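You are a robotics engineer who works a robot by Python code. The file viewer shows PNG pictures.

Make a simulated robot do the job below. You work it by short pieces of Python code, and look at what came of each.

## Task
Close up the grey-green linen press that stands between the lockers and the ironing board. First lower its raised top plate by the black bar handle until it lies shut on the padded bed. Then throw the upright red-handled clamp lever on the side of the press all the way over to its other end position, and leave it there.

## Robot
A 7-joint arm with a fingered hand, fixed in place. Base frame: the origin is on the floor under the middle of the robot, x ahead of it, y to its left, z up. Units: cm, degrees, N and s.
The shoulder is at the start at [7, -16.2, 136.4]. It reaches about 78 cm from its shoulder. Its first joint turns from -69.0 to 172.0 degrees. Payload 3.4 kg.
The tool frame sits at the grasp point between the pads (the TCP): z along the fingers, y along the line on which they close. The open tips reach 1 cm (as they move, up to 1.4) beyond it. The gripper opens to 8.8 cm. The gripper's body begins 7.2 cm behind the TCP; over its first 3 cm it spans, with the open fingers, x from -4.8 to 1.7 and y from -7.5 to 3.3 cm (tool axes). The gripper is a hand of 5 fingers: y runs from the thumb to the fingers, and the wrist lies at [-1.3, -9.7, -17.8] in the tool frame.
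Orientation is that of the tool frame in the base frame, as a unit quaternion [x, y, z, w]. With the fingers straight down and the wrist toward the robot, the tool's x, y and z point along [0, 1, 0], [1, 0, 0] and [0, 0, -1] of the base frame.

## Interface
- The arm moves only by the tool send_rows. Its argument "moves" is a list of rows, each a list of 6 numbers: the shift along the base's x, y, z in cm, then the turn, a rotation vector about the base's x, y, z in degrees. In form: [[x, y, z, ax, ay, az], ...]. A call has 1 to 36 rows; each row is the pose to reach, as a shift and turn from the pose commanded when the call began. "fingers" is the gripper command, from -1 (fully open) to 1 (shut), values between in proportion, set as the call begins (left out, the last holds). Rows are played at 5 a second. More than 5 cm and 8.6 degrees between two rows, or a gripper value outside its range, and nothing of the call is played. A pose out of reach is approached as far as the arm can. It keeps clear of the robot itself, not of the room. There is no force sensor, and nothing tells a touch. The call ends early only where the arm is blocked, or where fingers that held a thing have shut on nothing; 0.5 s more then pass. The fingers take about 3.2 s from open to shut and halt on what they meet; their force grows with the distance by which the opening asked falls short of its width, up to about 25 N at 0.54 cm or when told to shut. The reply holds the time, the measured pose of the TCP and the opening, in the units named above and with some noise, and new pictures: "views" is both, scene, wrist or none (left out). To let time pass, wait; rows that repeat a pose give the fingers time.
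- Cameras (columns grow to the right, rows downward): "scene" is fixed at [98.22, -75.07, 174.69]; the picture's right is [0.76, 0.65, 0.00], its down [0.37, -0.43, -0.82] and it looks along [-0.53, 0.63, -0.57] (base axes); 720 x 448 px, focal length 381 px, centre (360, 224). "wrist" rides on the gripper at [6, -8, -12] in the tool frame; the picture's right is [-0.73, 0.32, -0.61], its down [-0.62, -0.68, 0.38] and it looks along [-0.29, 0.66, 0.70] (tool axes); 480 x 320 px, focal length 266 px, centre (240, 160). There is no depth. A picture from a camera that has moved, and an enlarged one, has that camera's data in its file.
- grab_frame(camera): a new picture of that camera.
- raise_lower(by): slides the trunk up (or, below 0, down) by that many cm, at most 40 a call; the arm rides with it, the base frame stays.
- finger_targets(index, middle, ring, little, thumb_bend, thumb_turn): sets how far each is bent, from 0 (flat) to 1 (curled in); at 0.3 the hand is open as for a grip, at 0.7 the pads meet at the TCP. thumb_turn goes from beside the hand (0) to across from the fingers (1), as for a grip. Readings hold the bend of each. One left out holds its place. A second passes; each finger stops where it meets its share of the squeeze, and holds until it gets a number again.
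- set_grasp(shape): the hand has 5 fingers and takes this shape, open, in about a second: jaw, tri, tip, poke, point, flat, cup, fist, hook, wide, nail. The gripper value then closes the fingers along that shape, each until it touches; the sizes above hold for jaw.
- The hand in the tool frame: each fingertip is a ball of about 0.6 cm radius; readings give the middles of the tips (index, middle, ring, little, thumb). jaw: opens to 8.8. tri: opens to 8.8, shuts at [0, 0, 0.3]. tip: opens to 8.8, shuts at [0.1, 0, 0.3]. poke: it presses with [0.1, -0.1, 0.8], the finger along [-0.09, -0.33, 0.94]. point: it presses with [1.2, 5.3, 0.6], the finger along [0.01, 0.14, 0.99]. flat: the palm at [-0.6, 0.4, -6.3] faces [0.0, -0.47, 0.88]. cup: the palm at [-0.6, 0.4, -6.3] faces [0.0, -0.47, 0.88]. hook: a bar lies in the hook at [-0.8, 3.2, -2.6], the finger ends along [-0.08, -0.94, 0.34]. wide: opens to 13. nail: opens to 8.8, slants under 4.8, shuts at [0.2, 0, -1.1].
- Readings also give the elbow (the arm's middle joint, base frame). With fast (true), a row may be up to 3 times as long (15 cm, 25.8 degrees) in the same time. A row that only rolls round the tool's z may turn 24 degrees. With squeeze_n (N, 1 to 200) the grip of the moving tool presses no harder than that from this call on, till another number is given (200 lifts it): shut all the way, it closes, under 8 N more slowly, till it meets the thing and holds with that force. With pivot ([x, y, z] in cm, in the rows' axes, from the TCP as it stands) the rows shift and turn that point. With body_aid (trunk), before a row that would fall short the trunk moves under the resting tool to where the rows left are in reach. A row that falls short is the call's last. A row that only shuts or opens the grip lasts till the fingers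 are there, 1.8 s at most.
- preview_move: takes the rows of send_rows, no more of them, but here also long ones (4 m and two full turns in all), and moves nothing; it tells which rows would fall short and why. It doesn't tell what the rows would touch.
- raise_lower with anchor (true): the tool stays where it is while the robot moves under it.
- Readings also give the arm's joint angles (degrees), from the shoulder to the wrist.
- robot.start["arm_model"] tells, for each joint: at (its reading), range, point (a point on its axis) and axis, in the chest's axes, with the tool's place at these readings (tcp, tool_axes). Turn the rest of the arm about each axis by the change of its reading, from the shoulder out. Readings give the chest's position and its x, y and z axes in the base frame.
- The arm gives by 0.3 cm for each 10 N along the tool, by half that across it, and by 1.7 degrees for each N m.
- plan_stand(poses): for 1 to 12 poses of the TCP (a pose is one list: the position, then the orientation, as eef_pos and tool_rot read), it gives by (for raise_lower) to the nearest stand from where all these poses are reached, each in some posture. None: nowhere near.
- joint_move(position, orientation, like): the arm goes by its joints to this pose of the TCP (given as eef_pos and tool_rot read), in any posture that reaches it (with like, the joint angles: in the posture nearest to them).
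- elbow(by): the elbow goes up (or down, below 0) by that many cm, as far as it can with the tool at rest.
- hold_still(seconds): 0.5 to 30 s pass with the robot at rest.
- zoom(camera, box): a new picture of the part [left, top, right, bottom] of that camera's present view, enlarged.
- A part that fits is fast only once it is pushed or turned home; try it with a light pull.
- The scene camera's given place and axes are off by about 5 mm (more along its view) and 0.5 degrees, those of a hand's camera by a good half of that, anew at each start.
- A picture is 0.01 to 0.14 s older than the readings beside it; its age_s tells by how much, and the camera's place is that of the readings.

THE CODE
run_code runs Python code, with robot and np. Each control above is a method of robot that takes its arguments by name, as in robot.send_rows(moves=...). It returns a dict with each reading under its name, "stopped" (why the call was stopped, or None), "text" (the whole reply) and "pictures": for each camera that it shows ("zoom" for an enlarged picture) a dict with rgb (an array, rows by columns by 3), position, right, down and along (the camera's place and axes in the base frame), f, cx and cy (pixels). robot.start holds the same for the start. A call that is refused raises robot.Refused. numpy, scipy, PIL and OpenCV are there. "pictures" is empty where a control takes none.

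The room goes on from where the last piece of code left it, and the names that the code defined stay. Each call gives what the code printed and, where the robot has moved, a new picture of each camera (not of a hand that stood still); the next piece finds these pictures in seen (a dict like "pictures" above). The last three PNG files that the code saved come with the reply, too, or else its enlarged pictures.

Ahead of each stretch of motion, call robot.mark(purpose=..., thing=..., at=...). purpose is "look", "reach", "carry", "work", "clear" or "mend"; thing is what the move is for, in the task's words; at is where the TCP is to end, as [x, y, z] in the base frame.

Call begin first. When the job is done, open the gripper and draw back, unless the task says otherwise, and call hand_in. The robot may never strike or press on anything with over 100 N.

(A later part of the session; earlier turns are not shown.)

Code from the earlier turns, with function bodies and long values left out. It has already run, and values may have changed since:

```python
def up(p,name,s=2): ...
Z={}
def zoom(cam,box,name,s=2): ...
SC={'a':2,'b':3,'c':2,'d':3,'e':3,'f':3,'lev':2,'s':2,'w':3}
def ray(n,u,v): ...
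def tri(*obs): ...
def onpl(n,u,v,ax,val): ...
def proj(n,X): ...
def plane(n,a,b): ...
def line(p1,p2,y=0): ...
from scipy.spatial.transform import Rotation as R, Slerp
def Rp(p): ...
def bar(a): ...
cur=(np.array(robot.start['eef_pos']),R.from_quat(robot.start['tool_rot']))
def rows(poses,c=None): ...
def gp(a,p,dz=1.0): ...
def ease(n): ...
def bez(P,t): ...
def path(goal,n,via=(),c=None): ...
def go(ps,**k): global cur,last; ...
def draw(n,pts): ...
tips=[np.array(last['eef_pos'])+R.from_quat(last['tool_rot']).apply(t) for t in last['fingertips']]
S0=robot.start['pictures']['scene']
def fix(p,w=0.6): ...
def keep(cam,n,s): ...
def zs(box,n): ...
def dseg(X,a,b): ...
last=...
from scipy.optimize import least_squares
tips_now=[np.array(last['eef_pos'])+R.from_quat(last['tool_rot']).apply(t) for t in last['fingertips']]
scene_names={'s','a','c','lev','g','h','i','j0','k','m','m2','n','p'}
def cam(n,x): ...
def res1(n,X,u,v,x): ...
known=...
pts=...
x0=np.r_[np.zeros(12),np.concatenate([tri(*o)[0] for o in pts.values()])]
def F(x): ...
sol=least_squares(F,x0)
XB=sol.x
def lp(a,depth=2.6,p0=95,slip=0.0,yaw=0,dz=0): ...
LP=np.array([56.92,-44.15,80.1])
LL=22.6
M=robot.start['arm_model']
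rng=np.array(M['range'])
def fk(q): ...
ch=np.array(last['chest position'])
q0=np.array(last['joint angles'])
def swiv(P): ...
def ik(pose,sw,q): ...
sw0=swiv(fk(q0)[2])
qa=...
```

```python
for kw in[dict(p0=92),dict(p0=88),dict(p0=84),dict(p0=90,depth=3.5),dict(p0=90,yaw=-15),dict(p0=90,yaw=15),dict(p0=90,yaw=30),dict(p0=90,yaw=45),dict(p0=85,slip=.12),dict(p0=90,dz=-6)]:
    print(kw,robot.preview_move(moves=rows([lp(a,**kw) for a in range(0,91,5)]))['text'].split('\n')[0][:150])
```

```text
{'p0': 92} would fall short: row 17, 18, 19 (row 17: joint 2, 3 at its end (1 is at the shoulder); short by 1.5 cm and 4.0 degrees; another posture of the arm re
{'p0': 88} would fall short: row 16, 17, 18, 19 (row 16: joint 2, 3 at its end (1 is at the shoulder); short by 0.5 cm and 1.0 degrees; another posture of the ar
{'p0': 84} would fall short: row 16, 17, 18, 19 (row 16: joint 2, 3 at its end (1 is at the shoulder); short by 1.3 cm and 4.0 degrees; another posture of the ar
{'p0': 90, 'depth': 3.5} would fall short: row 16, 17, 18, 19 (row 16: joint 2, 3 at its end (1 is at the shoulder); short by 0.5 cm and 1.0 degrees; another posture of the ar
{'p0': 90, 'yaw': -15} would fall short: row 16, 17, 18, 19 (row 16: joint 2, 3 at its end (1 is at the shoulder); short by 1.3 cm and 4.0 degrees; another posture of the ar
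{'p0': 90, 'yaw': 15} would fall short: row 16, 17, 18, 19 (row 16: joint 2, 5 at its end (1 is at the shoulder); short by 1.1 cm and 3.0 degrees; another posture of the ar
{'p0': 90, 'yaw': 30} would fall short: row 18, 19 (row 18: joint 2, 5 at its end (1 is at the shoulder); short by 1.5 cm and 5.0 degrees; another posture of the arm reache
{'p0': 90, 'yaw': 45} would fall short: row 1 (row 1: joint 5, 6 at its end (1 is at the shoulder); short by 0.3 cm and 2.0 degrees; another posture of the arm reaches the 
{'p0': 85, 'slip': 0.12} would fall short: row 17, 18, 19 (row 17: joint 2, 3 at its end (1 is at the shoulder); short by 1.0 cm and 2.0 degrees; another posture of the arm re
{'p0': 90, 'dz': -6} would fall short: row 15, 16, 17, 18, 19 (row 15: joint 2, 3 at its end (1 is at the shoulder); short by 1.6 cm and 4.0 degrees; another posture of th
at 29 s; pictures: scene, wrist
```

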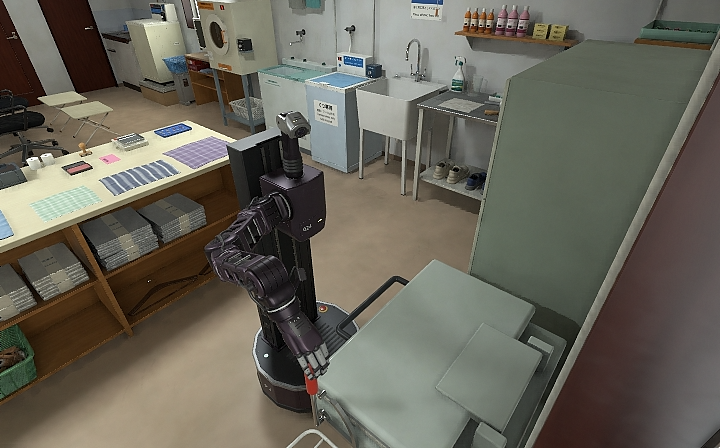

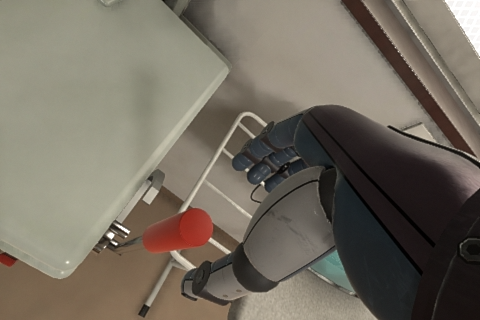

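```python
KW=dict(p0=91,depth=3.2)
g=lp(0,**KW)
robot.mark(purpose='reach',thing='red-handled clamp lever',at=list(map(float,g[0])))
go(path(g,5))
print(g[0])
go([g],fingers=1)
last=robot.elbow(by=-6);print(last['text'])
print(robot.preview_move(moves=rows([lp(a,**KW) for a in range(0,91,5)]))['text'])
zs([270,350,380,418],'p2');keep('wrist','w7',3)
```

```text
clock: 30.2
eef_pos: [56.99, -43.76, 99.64]
tool_rot: [0.707, 0.707, -0.006, -0.008]
finger_gap: 6.69
shape: jaw
bend: [0.4, 0.41, 0.4, 0.4, 0.39, 0.99]
fingertips: [[0.54, 3.88, 0.24], [-0.91, 3.76, 0.32], [-2.24, 3.99, -0.01], [-3.61, 4.01, -1.14], [-0.01, -4.01, 0.25]]
joint angles: [106.4, 65.1, -93.4, 67.5, 90.5, -67.3, 2.3]
elbow: [21.99, -42.98, 111.5]
joints allow a turn about the tool's z of: [80.0, -30.0]
trunk travel left (down, up): [-56.0, 38.0]
chest position: [0.13, -0.2, 107.43]
chest axes: [[1.0, 0.0, -0.0007], [0.0, 1.0, 0.0024], [0.0007, -0.0024, 1.0]]
[ 56.92 -43.95  99.5 ]
clock: 33.8
eef_pos: [57.0, -43.76, 99.63]
tool_rot: [0.707, 0.707, -0.006, -0.008]
finger_gap: 1.59
shape: jaw
bend: [0.62, 0.61, 0.67, 0.67, 0.62, 1.0]
fingertips: [[0.47, 1.53, 0.37], [-0.87, 1.51, 0.3], [-2.32, 0.86, 0.06], [-3.44, 1.05, -0.99], [-0.05, -1.49, 0.23]]
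joint angles: [106.2, 65.0, -93.4, 67.1, 90.7, -67.2, 2.1]
elbow: [22.13, -42.94, 111.66]
joints allow a turn about the tool's z of: [80.0, -30.0]
trunk travel left (down, up): [-56.0, 38.0]
chest position: [0.02, -0.15, 107.53]
chest axes: [[1.0, 0.0, -0.0002], [0.0, 1.0, 0.0021], [0.0002, -0.0021, 1.0]]
clock: 35.1
eef_pos: [56.98, -43.74, 99.63]
tool_rot: [0.706, 0.708, -0.005, -0.007]
finger_gap: 1.46
shape: jaw
bend: [0.61, 0.61, 0.67, 0.67, 0.62, 1.0]
fingertips: [[0.47, 1.53, 0.37], [-0.92, 1.62, 0.27], [-2.32, 0.86, 0.06], [-3.44, 1.05, -0.99], [-0.05, -1.49, 0.23]]
joint angles: [84.7, 62.3, -56.5, 66.9, 75.2, -79.2, 0.5]
elbow: [23.66, -42.26, 107.33]
trunk travel left (down, up): [-56.0, 38.0]
chest position: [0.07, -0.22, 107.26]
chest axes: [[1.0, 0.0, -0.0001], [0.0, 1.0, 0.0019], [0.0001, -0.0019, 1.0]]
would fall short: row 17, 18, 19 (row 17: joint 2, 3 at its end (1 is at the shoulder); short by 1.8 cm and 5.0 degrees; another posture of the arm reaches the last pose; with body_aid the robot looks for a place from which the rows are in reach)
fingertips at the last pose, as now bent (base frame): [[37.9, -43.4, 81.8], [37.9, -44.8, 81.9], [37.5, -46.2, 81.2], [36.5, -47.4, 81.4], [37.7, -43.9, 78.8]]
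p2 (448, 720, 3) 2495.4 589.1 -823.3
at 35 s; pictures: scene, wrist, p2.png, w7.png
```

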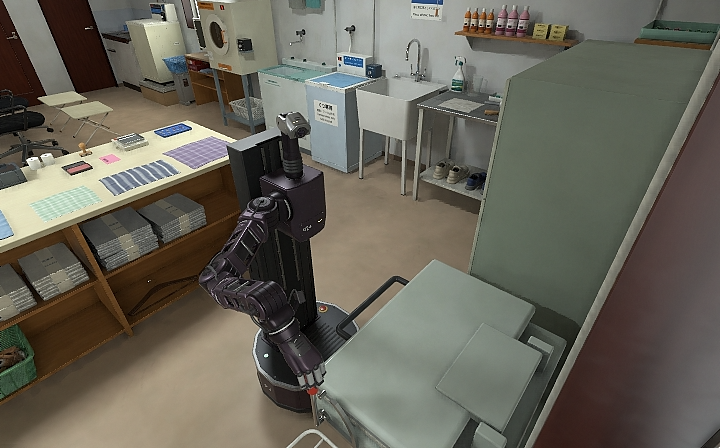

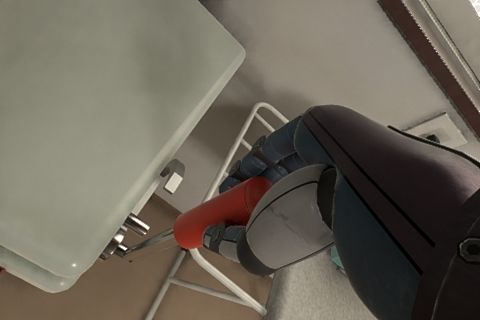

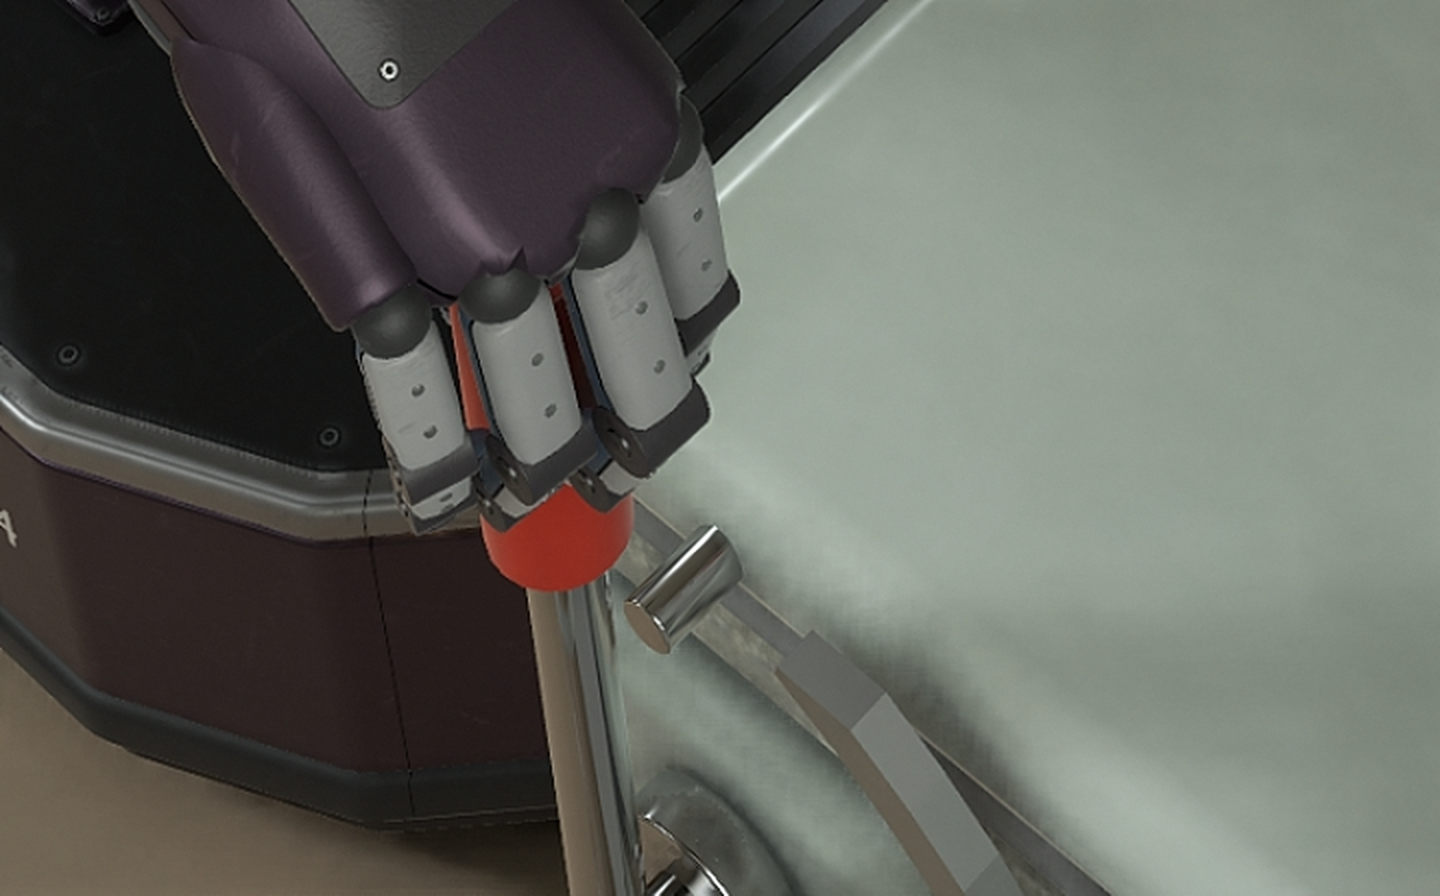

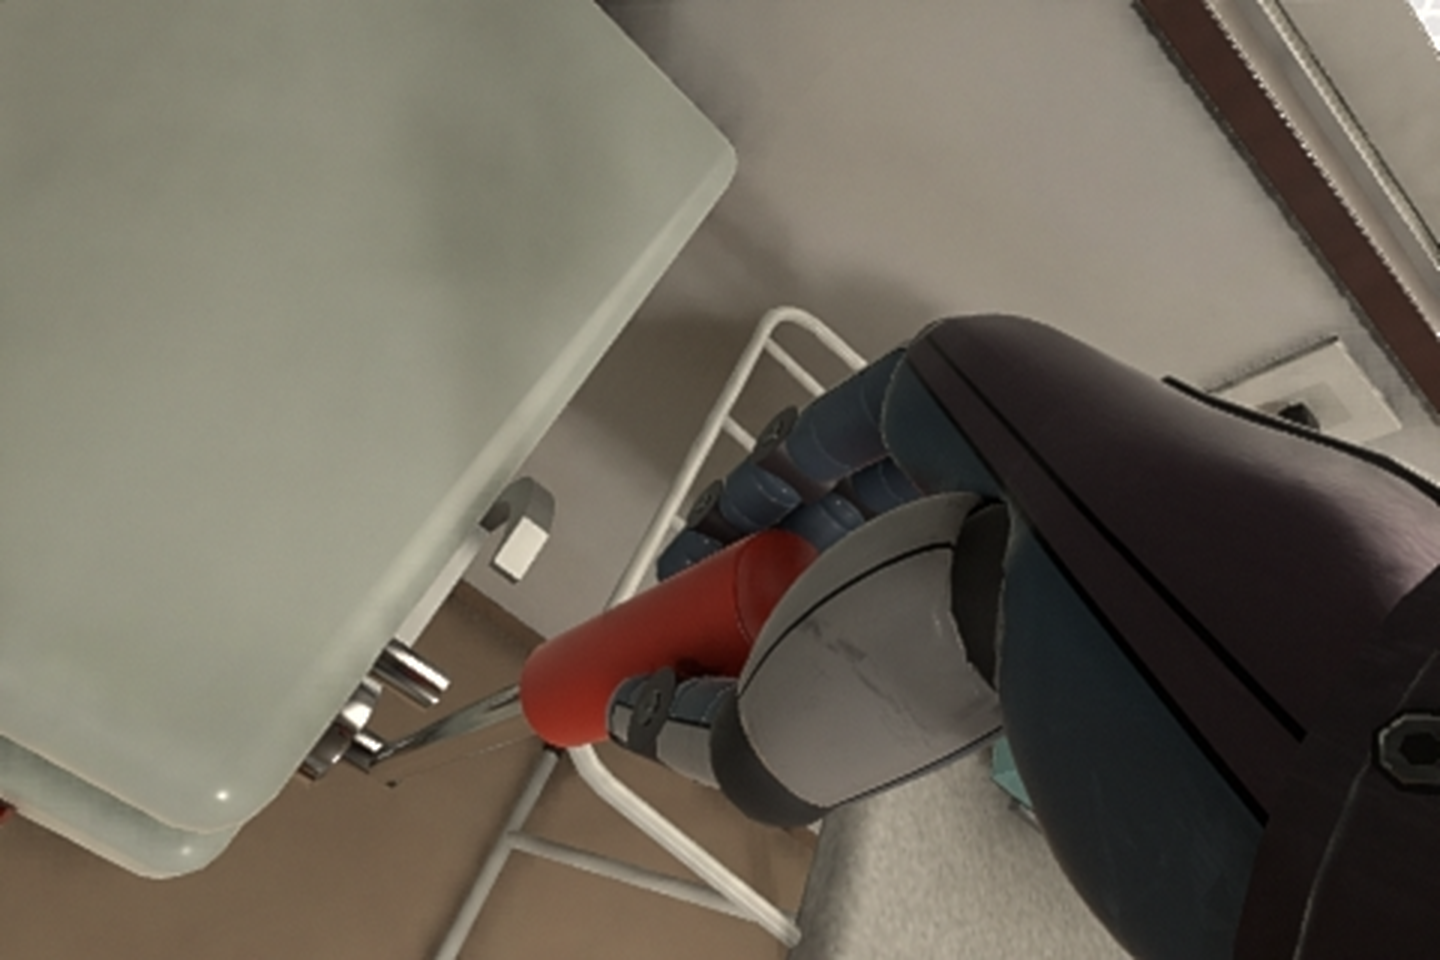

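```python
for st in(2.5,4,6,8,8.5):
    print(st,robot.preview_move(moves=rows([lp(a,**KW) for a in np.arange(st,90,st)]))['text'].split('\n')[0][:140])
q0=np.array(last['joint angles']);ch=np.array(last['chest position']);print(swiv(fk(q0)[2]))
qa=q0
np.set_printoptions(precision=0)
for a in(5,10,13,16,19):
    qa,_=ik(lp(a,**KW),60,qa);print('a',a)
    out={}
    for seq in([60,50,40,30],[70,80,90,100]):
        q=qa
        for sw in seq:
            q,c=ik(lp(a,**KW),sw,q);out[sw]=(q,bool(np.all((q>rng[:,0])&(q<rng[:,1]))),fk(q)[2][3]+ch)
    for k in sorted(out):print('  ',k,*out[k])
np.set_printoptions(precision=2)
```

```text
2.5 would fall short: row 31, 32, 33, 34, 35 (row 31: joint 2, 3 at its end (1 is at the shoulder); short by 1.0 cm and 3.0 degrees; another pos
4 would fall short: row 19, 20, 21, 22 (row 19: joint 2, 3 at its end (1 is at the shoulder); short by 0.4 cm and 1.0 degrees; another posture
6 would fall short: row 13, 14 (row 13: joint 2, 3 at its end (1 is at the shoulder); short by 1.1 cm and 3.0 degrees; another posture of the 
8 would fall short: row 10, 11 (row 10: joint 2, 3 at its end (1 is at the shoulder); short by 1.9 cm and 6.0 degrees; another posture of the 
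8.5 would fall short: row 9, 10 (row 9: joint 2, 3 at its end (1 is at the shoulder); short by 0.8 cm and 2.0 degrees; another posture of the ar
63.52289740367825
a 5
   30 [ 58.  51.  -5.  78.  50. -95.  -6.] False [ 25. -40.  99.]
   40 [ 60.  57. -15.  78.  58. -89.  -2.] False [ 24. -42. 101.]
   50 [ 64.  62. -27.  78.  65. -83.   1.] False [ 22. -43. 103.]
   60 [ 71.  67. -41.  78.  72. -77.   3.] True [ 21. -44. 105.]
   70 [ 83.  71. -61.  78.  79. -71.   5.] True [ 20. -45. 107.]
   80 [101.  72. -86.  78.  86. -64.   6.] True [ 19. -45. 110.]
   90 [ 119.   71. -111.   78.   94.  -57.    6.] True [ 18. -45. 112.]
   100 [ 133.   68. -133.   78.  102.  -51.    5.] True [ 18. -44. 115.]
a 10
   30 [ 48.  53.   3.  87.  53. -92.  -4.] False [ 23. -41.  97.]
   40 [ 48.  59.  -5.  87.  59. -86.  -0.] False [ 21. -43.  99.]
   50 [ 51.  65. -15.  87.  66. -80.   3.] True [ 19. -44. 101.]
   60 [ 57.  71. -28.  87.  72. -73.   6.] True [ 18. -45. 103.]
   70 [ 71.  76. -50.  87.  78. -66.   8.] True [ 17. -46. 106.]
   80 [ 98.  79. -84.  87.  84. -59.   9.] True [ 16. -46. 109.]
   90 [ 128.   77. -121.   87.   90.  -51.   10.] True [ 15. -46. 112.]
   100 [ 146.   73. -146.   87.   98.  -44.    9.] True [ 15. -45. 115.]
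a 13
   30 [ 42.  53.   8.  91.  54. -91.  -4.] False [ 21. -41.  96.]
   40 [ 41.  60.   1.  91.  60. -84.   1.] False [ 19. -43.  98.]
   50 [ 42.  66.  -7.  91.  66. -77.   4.] True [ 18. -44. 100.]
   60 [ 46.  73. -18.  91.  71. -70.   7.] True [ 16. -46. 102.]
   70 [ 58.  79. -38.  91.  77. -63.   9.] True [ 15. -46. 105.]
   80 [ 93.  82. -80.  91.  82. -55.  11.] True [ 14. -47. 108.]
   90 [ 137.   80. -130.   91.   88.  -48.   12.] True [ 13. -46. 111.]
   100 [ 156.   75. -156.   91.   95.  -40.   12.] False [ 13. -46. 114.]
a 16
   30 [ 36.  53.  13.  96.  55. -88.  -3.] False [ 20. -41.  94.]
   40 [ 34.  60.   8.  96.  60. -82.   1.] False [ 18. -43.  96.]
   50 [ 32.  67.   2.  96.  66. -75.   5.] True [ 16. -45.  99.]
   60 [ 33.  74.  -6.  96.  71. -67.   8.] True [ 14. -46. 101.]
   70 [ 40.  80. -20.  96.  76. -60.  11.] True [ 13. -47. 104.]
   80 [ 80.  86. -67.  96.  80. -52.  13.] True [ 12. -47. 108.]
   90 [ 152.   83. -147.   96.   86.  -44.   14.] True [ 12. -47. 111.]
   100 [ 168.   77. -169.   96.   92.  -36.   14.] False [ 11. -46. 114.]
a 19
   30 [ 30.  53.  19. 100.  56. -86.  -3.] False [ 18. -42.  93.]
   40 [ 26.  60.  15. 100.  61. -79.   1.] True [ 16. -43.  95.]
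   50 [ 23.  67.  11. 100.  65. -72.   5.] True [ 14. -45.  98.]
   60 [ 20.  74.   6. 100.  70. -64.   9.] True [ 13. -46. 100.]
   70 [ 18.  81.   2. 100.  74. -56.  12.] True [ 11. -47. 104.]
   80 [ 24.  88. -12. 100.  78. -48.  14.] True [ 10. -47. 107.]
   90 [  2.  95.   3. 100.  83. -40.  16.] True [ 10. -47. 110.]
   100 [  2. 102.  -4. 100.  88. -32.  17.] True [ 10. -47. 114.]
at 35 s; pictures: scene, wrist
```

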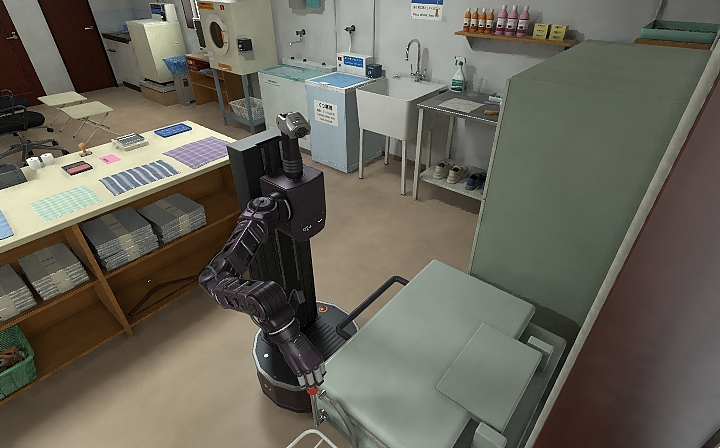

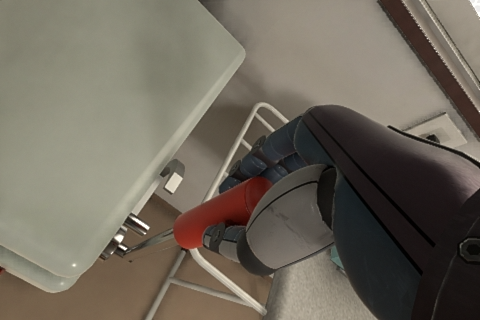

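```python
robot.mark(purpose='work',thing='red-handled clamp lever',at=list(map(float,lp(15,**KW)[0])))
go([lp(a,**KW) for a in(1.5,4,7,10,13,15)]);print(cur[0],cur[1].as_quat())
print(swiv(fk(np.array(last['joint angles']))[2]))
print(robot.preview_move(moves=rows([lp(a,**KW) for a in range(20,91,5)]))['text'])
zs([250,350,408,448],'p3');keep('wrist','w8',3)
```

```text
clock: 36.8
eef_pos: [52.39, -43.63, 99.09]
tool_rot: [0.701, 0.703, 0.088, 0.086]
finger_gap: 1.51
shape: jaw
bend: [0.59, 0.59, 0.67, 0.67, 0.63, 1.0]
fingertips: [[0.3, 1.78, 0.41], [-1.02, 1.76, 0.45], [-2.32, 0.86, 0.06], [-3.44, 1.05, -0.99], [-0.08, -1.25, 0.17]]
joint angles: [70.1, 82.9, -53.8, 94.1, 79.3, -56.1, 11.7]
elbow: [13.26, -46.17, 106.54]
joints allow a turn about the tool's z of: [40.0, -50.0]
trunk travel left (down, up): [-56.0, 38.0]
chest position: [0.3, -0.1, 107.25]
chest axes: [[1.0, 0.0, -0.0017], [0.0, 1.0, 0.0014], [0.0017, -0.0014, 1.0]]
[ 51.9  -43.95  98.84] [0.7  0.7  0.09 0.09]
76.12233084449436
every row is in reach
fingertips at the last pose, as now bent (base frame): [[38.0, -43.6, 82.1], [38.0, -44.9, 82.1], [37.5, -46.2, 81.2], [36.5, -47.4, 81.4], [37.7, -44.0, 79.1]]
p3 (448, 720, 3) 1737.3 501.3 -572.8
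at 37 s; pictures: scene, wrist, p3.png, w8.png
```

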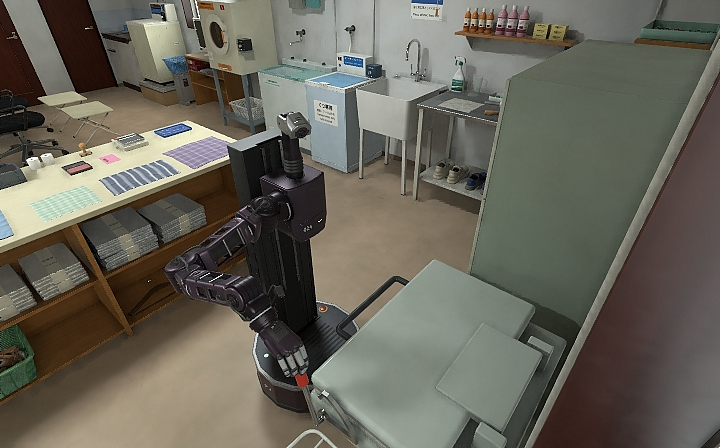

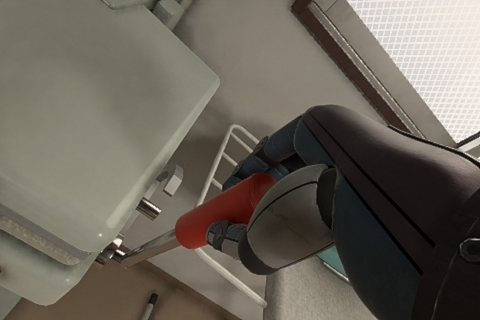

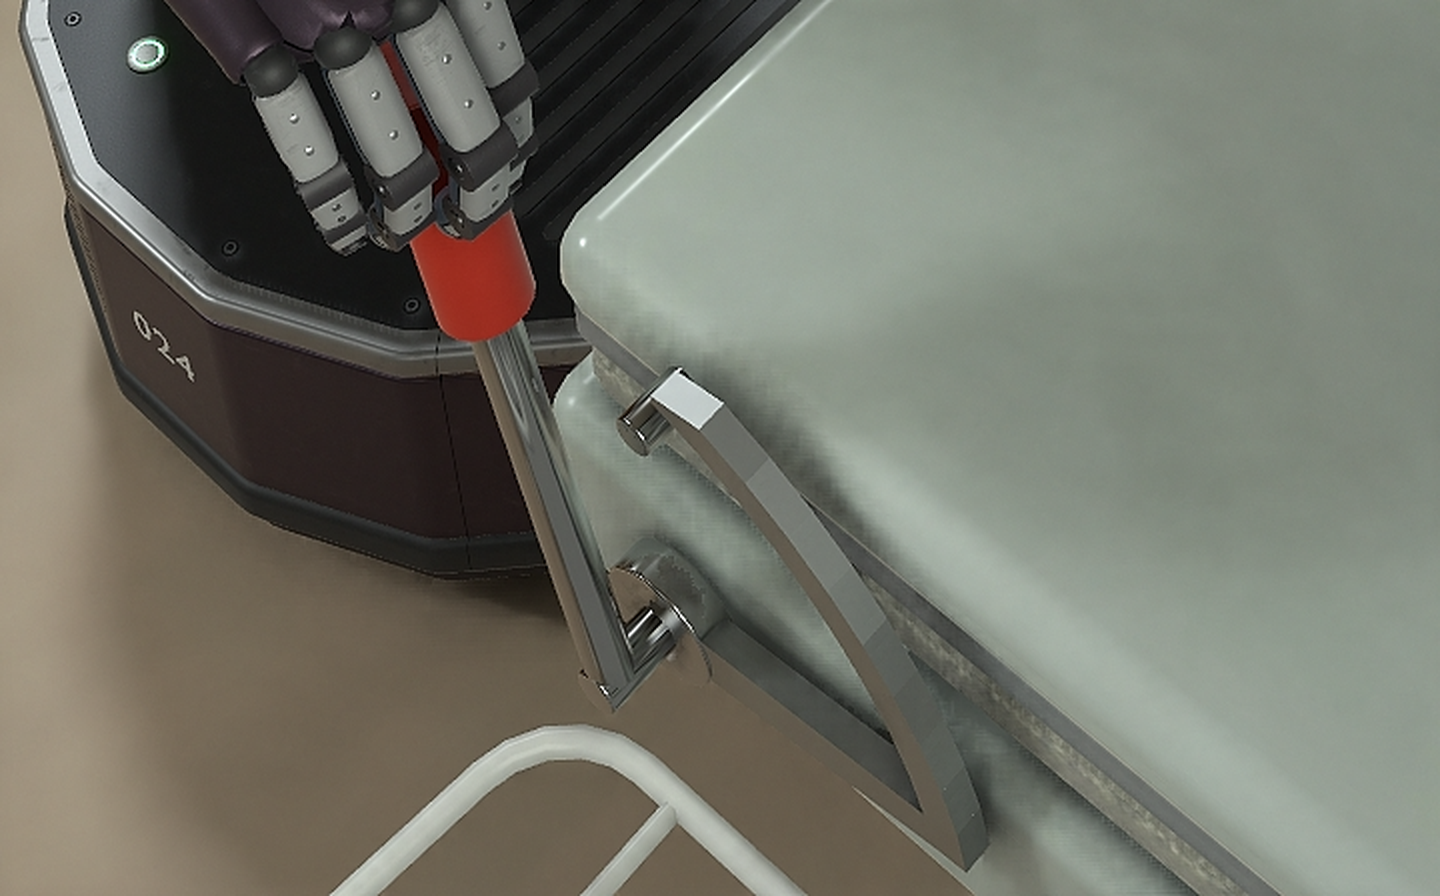

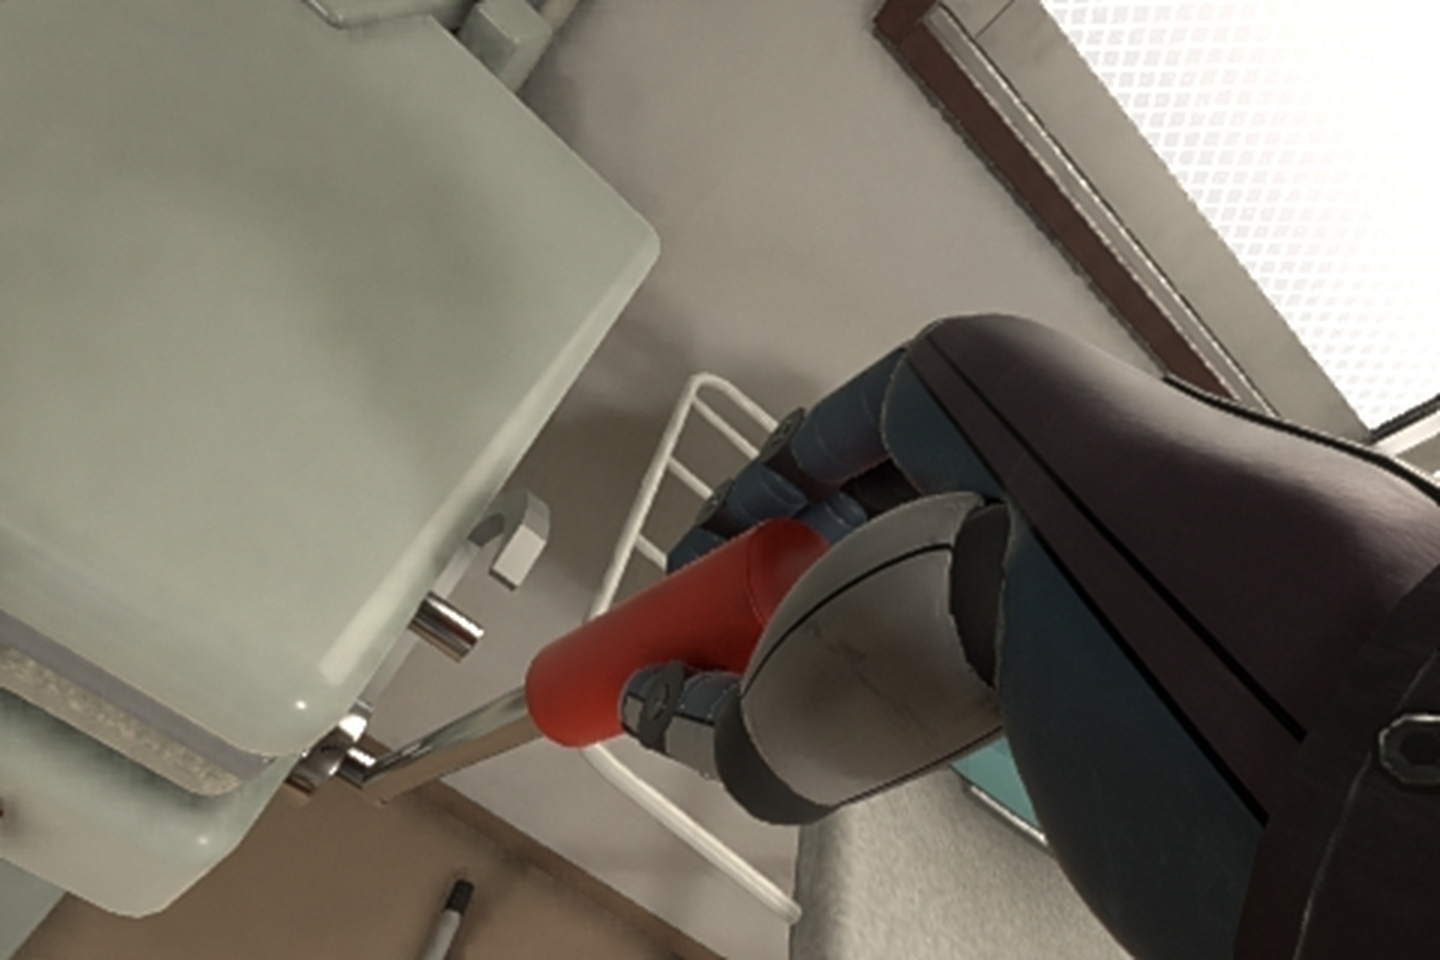

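```python
A=list(15+47*ease(14))
t=robot.preview_move(moves=rows([lp(a,**KW) for a in A+[66,70,74,78,82,86,90]]))['text'];print(t)
if t.startswith('every'):
    robot.mark(purpose='work',thing='red-handled clamp lever',at=list(map(float,lp(62,**KW)[0])))
    go([lp(a,**KW) for a in A]);print(cur[0],cur[1].as_quat())
    print('dev tool',cur[1].inv().apply(np.array(last['eef_pos'])-cur[0]))
    print(robot.preview_move(moves=rows([lp(a,**KW) for a in range(65,96,5)]))['text'])
    zs([220,350,378,448],'p4');keep('wrist','w9',3)
```

```text
every row is in reach
fingertips at the last pose, as now bent (base frame): [[38.0, -43.6, 82.1], [38.0, -44.9, 82.1], [37.5, -46.2, 81.2], [36.5, -47.4, 81.4], [37.7, -44.0, 79.1]]
clock: 40.0
eef_pos: [39.79, -43.68, 89.54]
tool_rot: [0.607, 0.61, 0.361, 0.359]
finger_gap: 1.55
shape: jaw
bend: [0.59, 0.6, 0.67, 0.67, 0.63, 1.0]
fingertips: [[0.37, 1.81, 0.4], [-1.07, 1.71, 0.32], [-2.32, 0.86, 0.06], [-3.44, 1.05, -0.99], [-0.13, -1.3, 0.15]]
joint angles: [136.8, 136.6, -139.6, 114.0, 1.4, 10.8, 54.9]
elbow: [-5.79, -38.56, 90.39]
joints allow a turn about the tool's z of: [90.0, -250.0]
trunk travel left (down, up): [-56.0, 38.0]
chest position: [-0.08, 0.05, 107.23]
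chest axes: [[1.0, 0.0002, -0.0002], [-0.0002, 1.0, 0.0005], [0.0002, -0.0005, 1.0]]
[ 39.79 -43.95  89.21] [0.61 0.61 0.36 0.36]
dev tool [ 0.27  0.29 -0.16]
would fall short: row 4, 5, 6, 7 (row 4: joint 2, 3 at its end (1 is at the shoulder); short by 1.8 cm and 5.0 degrees; another posture of the arm reaches the last pose; with body_aid the robot looks for a place from which the rows are in reach)
fingertips at the last pose, as now bent (base frame): [[37.9, -43.5, 80.3], [37.8, -45.0, 80.3], [37.5, -46.2, 79.5], [36.5, -47.4, 79.6], [37.9, -44.0, 77.3]]
p4 (448, 720, 3) 1737.3 638.0 -572.8
at 40 s; pictures: scene, wrist, p4.png, w9.png
```

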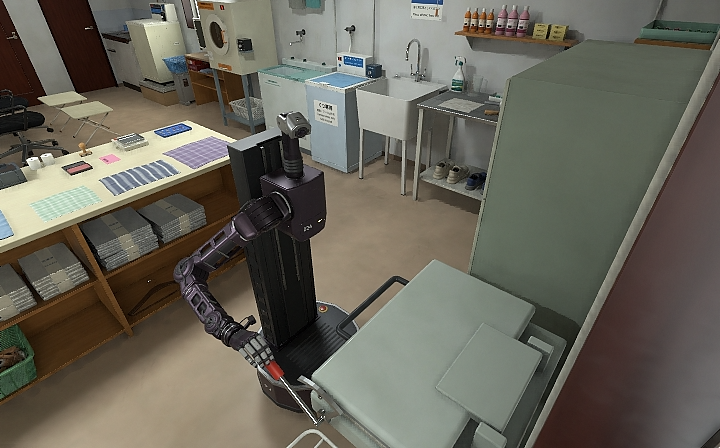

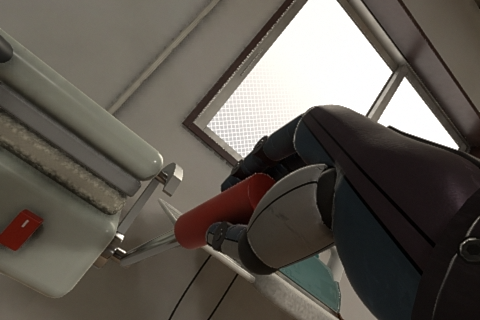

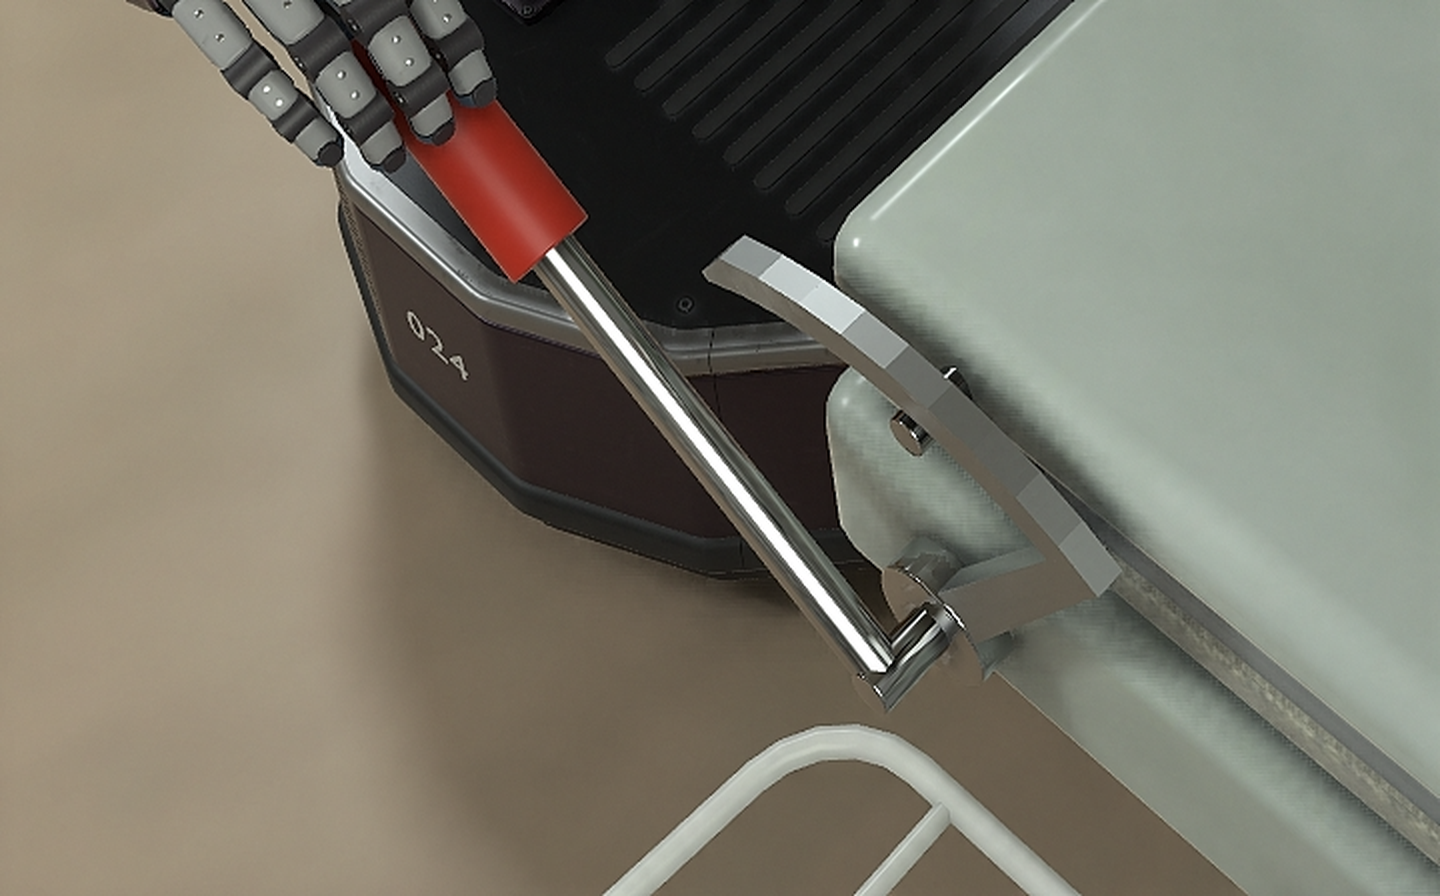

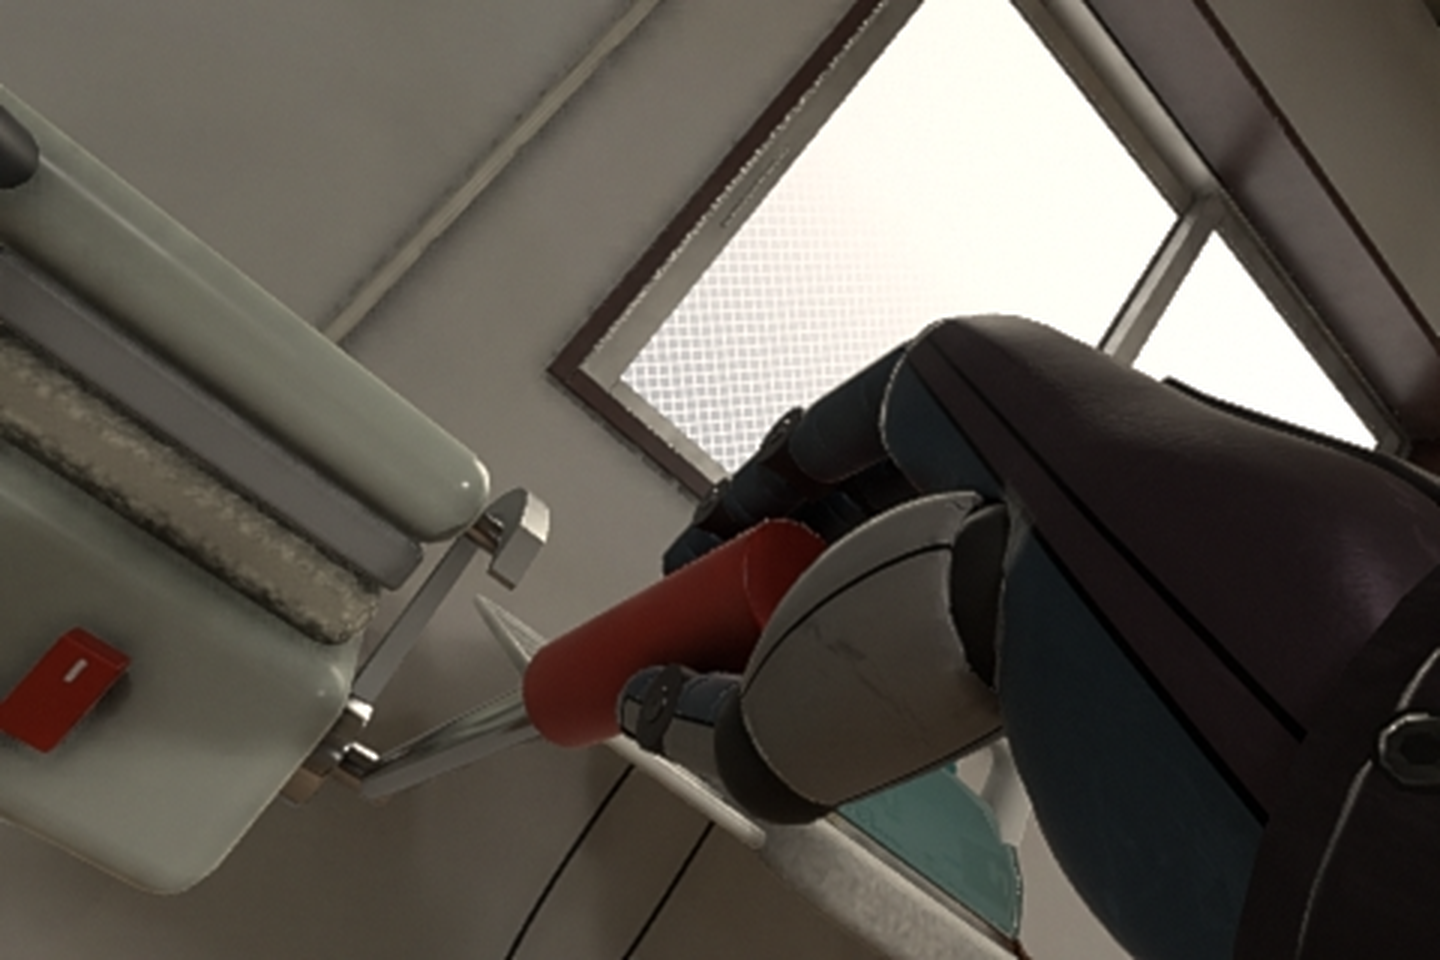

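```python
scene_names|={'p2','p3','p4','p5','p6','p7','p8'}
def onplB(n,u,v,ax,val):
    p=cam(n,XB);s=SC[n];d=p['along']+p['right']*(u/s-p['cx'])/p['f']+p['down']*(v/s-p['cy'])/p['f'];o=p['position'];return o+d*(val-o[ax])/d[ax]
def hookang(n,u,v):
    X=onplB(n,u,v,1,-41.52)-LP;return np.degrees(np.arctan2(X[2],X[0])),np.hypot(X[0],X[2])
print(hookang('i',673,127),hookang('p3',678,371),hookang('p4',744,235))
def lp2(a,k,dz=0):
    return lp(a,dz=dz,**KW)[0],Rp(91-62-(a-62)*k)
for k,dz in[(.7,0),(.5,0),(.3,0),(0,0),(1,8),(1,11),(1,14),(.7,10)]:
    print(k,dz,robot.preview_move(moves=rows([lp2(a,k,dz) for a in range(62,93,2)]))['text'].split('\n')[0][:130])
```

```text
(np.float64(74.19418263478248), np.float64(12.07506919642993)) (np.float64(85.90914366310294), np.float64(12.17415871242952)) (np.float64(124.63491078623007), np.float64(12.557224069701434))
0.7 0 would fall short: row 9, 10, 11, 12, 13, 14, 15, 16 (row 9: joint 2, 3 at its end (1 is at the shoulder); short by 0.4 cm and 1.0 
0.5 0 would fall short: row 11, 12, 13, 14, 15, 16 (row 11: joint 2, 3 at its end (1 is at the shoulder); short by 0.8 cm and 1.0 degree
0.3 0 would fall short: row 12, 13, 14, 15, 16 (row 12: joint 2, 3 at its end (1 is at the shoulder); short by 0.5 cm and 1.0 degrees; a
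0 0 every row is in reach
1 8 would fall short: row 14, 15, 16 (row 14: joint 2, 3 at its end (1 is at the shoulder); short by 0.7 cm and 2.0 degrees; another p
1 11 would fall short: row 16 (row 16: joint 2, 3 at its end (1 is at the shoulder); short by 0.6 cm and 2.0 degrees; another posture o
1 14 every row is in reach
0.7 10 every row is in reach
at 40 s; pictures: scene, wrist
```

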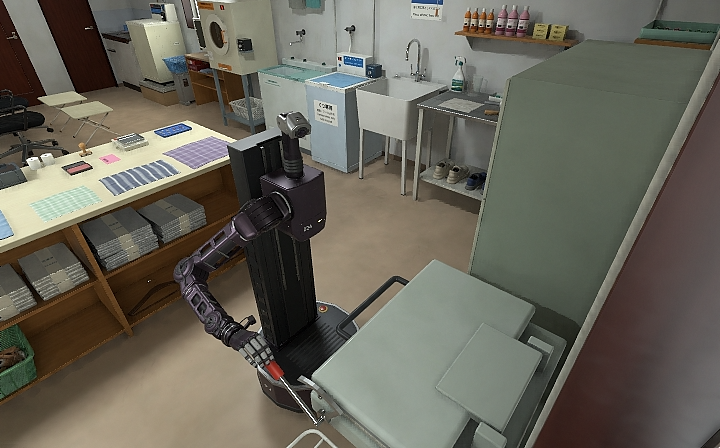

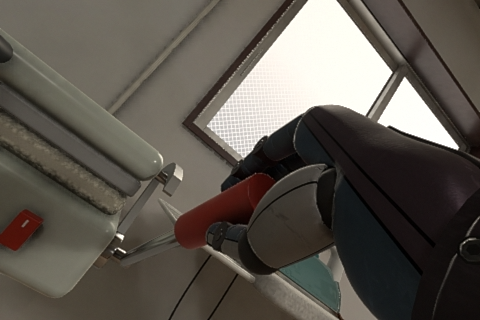

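```python
robot.mark(purpose='work',thing='red-handled clamp lever',at=list(map(float,lp(75,**KW)[0])))
last=robot.raise_lower(by=-13,anchor=True);print(last['text'])
A=[64,67,70,73,75]
t=robot.preview_move(moves=rows([lp(a,**KW) for a in A+[78,82,86,90]]))['text'];print(t)
def rep():
    print('dev tool',cur[1].inv().apply(np.array(last['eef_pos'])-cur[0]))
    X=np.array(last['eef_pos'])-LP;print('hand angle',np.degrees(np.arctan2(-X[0],X[2])))
if t.startswith('every') and last['finger_gap']>1:
    go([lp(a,**KW) for a in A]);rep()
zs([220,350,378,448],'p5');keep('wrist','w10',3)
```

```text
clock: 42.3
eef_pos: [39.77, -43.69, 89.51]
tool_rot: [0.607, 0.611, 0.361, 0.358]
finger_gap: 1.55
shape: jaw
bend: [0.59, 0.6, 0.67, 0.67, 0.63, 1.0]
fingertips: [[0.37, 1.81, 0.4], [-1.03, 1.68, 0.26], [-2.32, 0.86, 0.06], [-3.44, 1.05, -0.99], [-0.13, -1.3, 0.15]]
joint angles: [117.3, 125.2, -113.0, 124.6, 7.4, -1.3, 69.5]
elbow: [-6.42, -42.71, 86.34]
trunk travel left (down, up): [-43.0, 51.0]
chest position: [0.0, -0.2, 94.52]
chest axes: [[1.0, 0.0001, -0.0002], [-0.0001, 1.0, 0.0007], [0.0002, -0.0007, 1.0]]
every row is in reach
fingertips at the last pose, as now bent (base frame): [[37.8, -43.7, 81.9], [37.7, -45.1, 81.9], [37.4, -46.4, 81.1], [36.4, -47.6, 81.4], [37.6, -44.2, 78.9]]
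clock: 43.8
eef_pos: [38.19, -43.63, 85.54]
tool_rot: [0.56, 0.566, 0.429, 0.427]
finger_gap: 1.55
shape: jaw
bend: [0.59, 0.6, 0.67, 0.67, 0.63, 1.0]
fingertips: [[0.37, 1.81, 0.4], [-1.03, 1.68, 0.26], [-2.32, 0.86, 0.06], [-3.44, 1.05, -0.99], [-0.13, -1.3, 0.15]]
joint angles: [139.4, 140.6, -130.6, 119.1, 0.5, 14.3, 59.4]
elbow: [-6.27, -37.47, 76.38]
joints allow a turn about the tool's z of: [20.0, -250.0]
trunk travel left (down, up): [-43.0, 51.0]
chest position: [0.05, -0.03, 94.72]
chest axes: [[1.0, 0.0001, 0.0001], [-0.0001, 1.0, 0.0001], [-0.0001, -0.0001, 1.0]]
dev tool [ 0.32  0.41 -0.11]
hand angle 73.8044233994965
p5 (448, 720, 3) 1737.3 638.0 -572.8
at 44 s; pictures: scene, wrist, p5.png, w10.png
```

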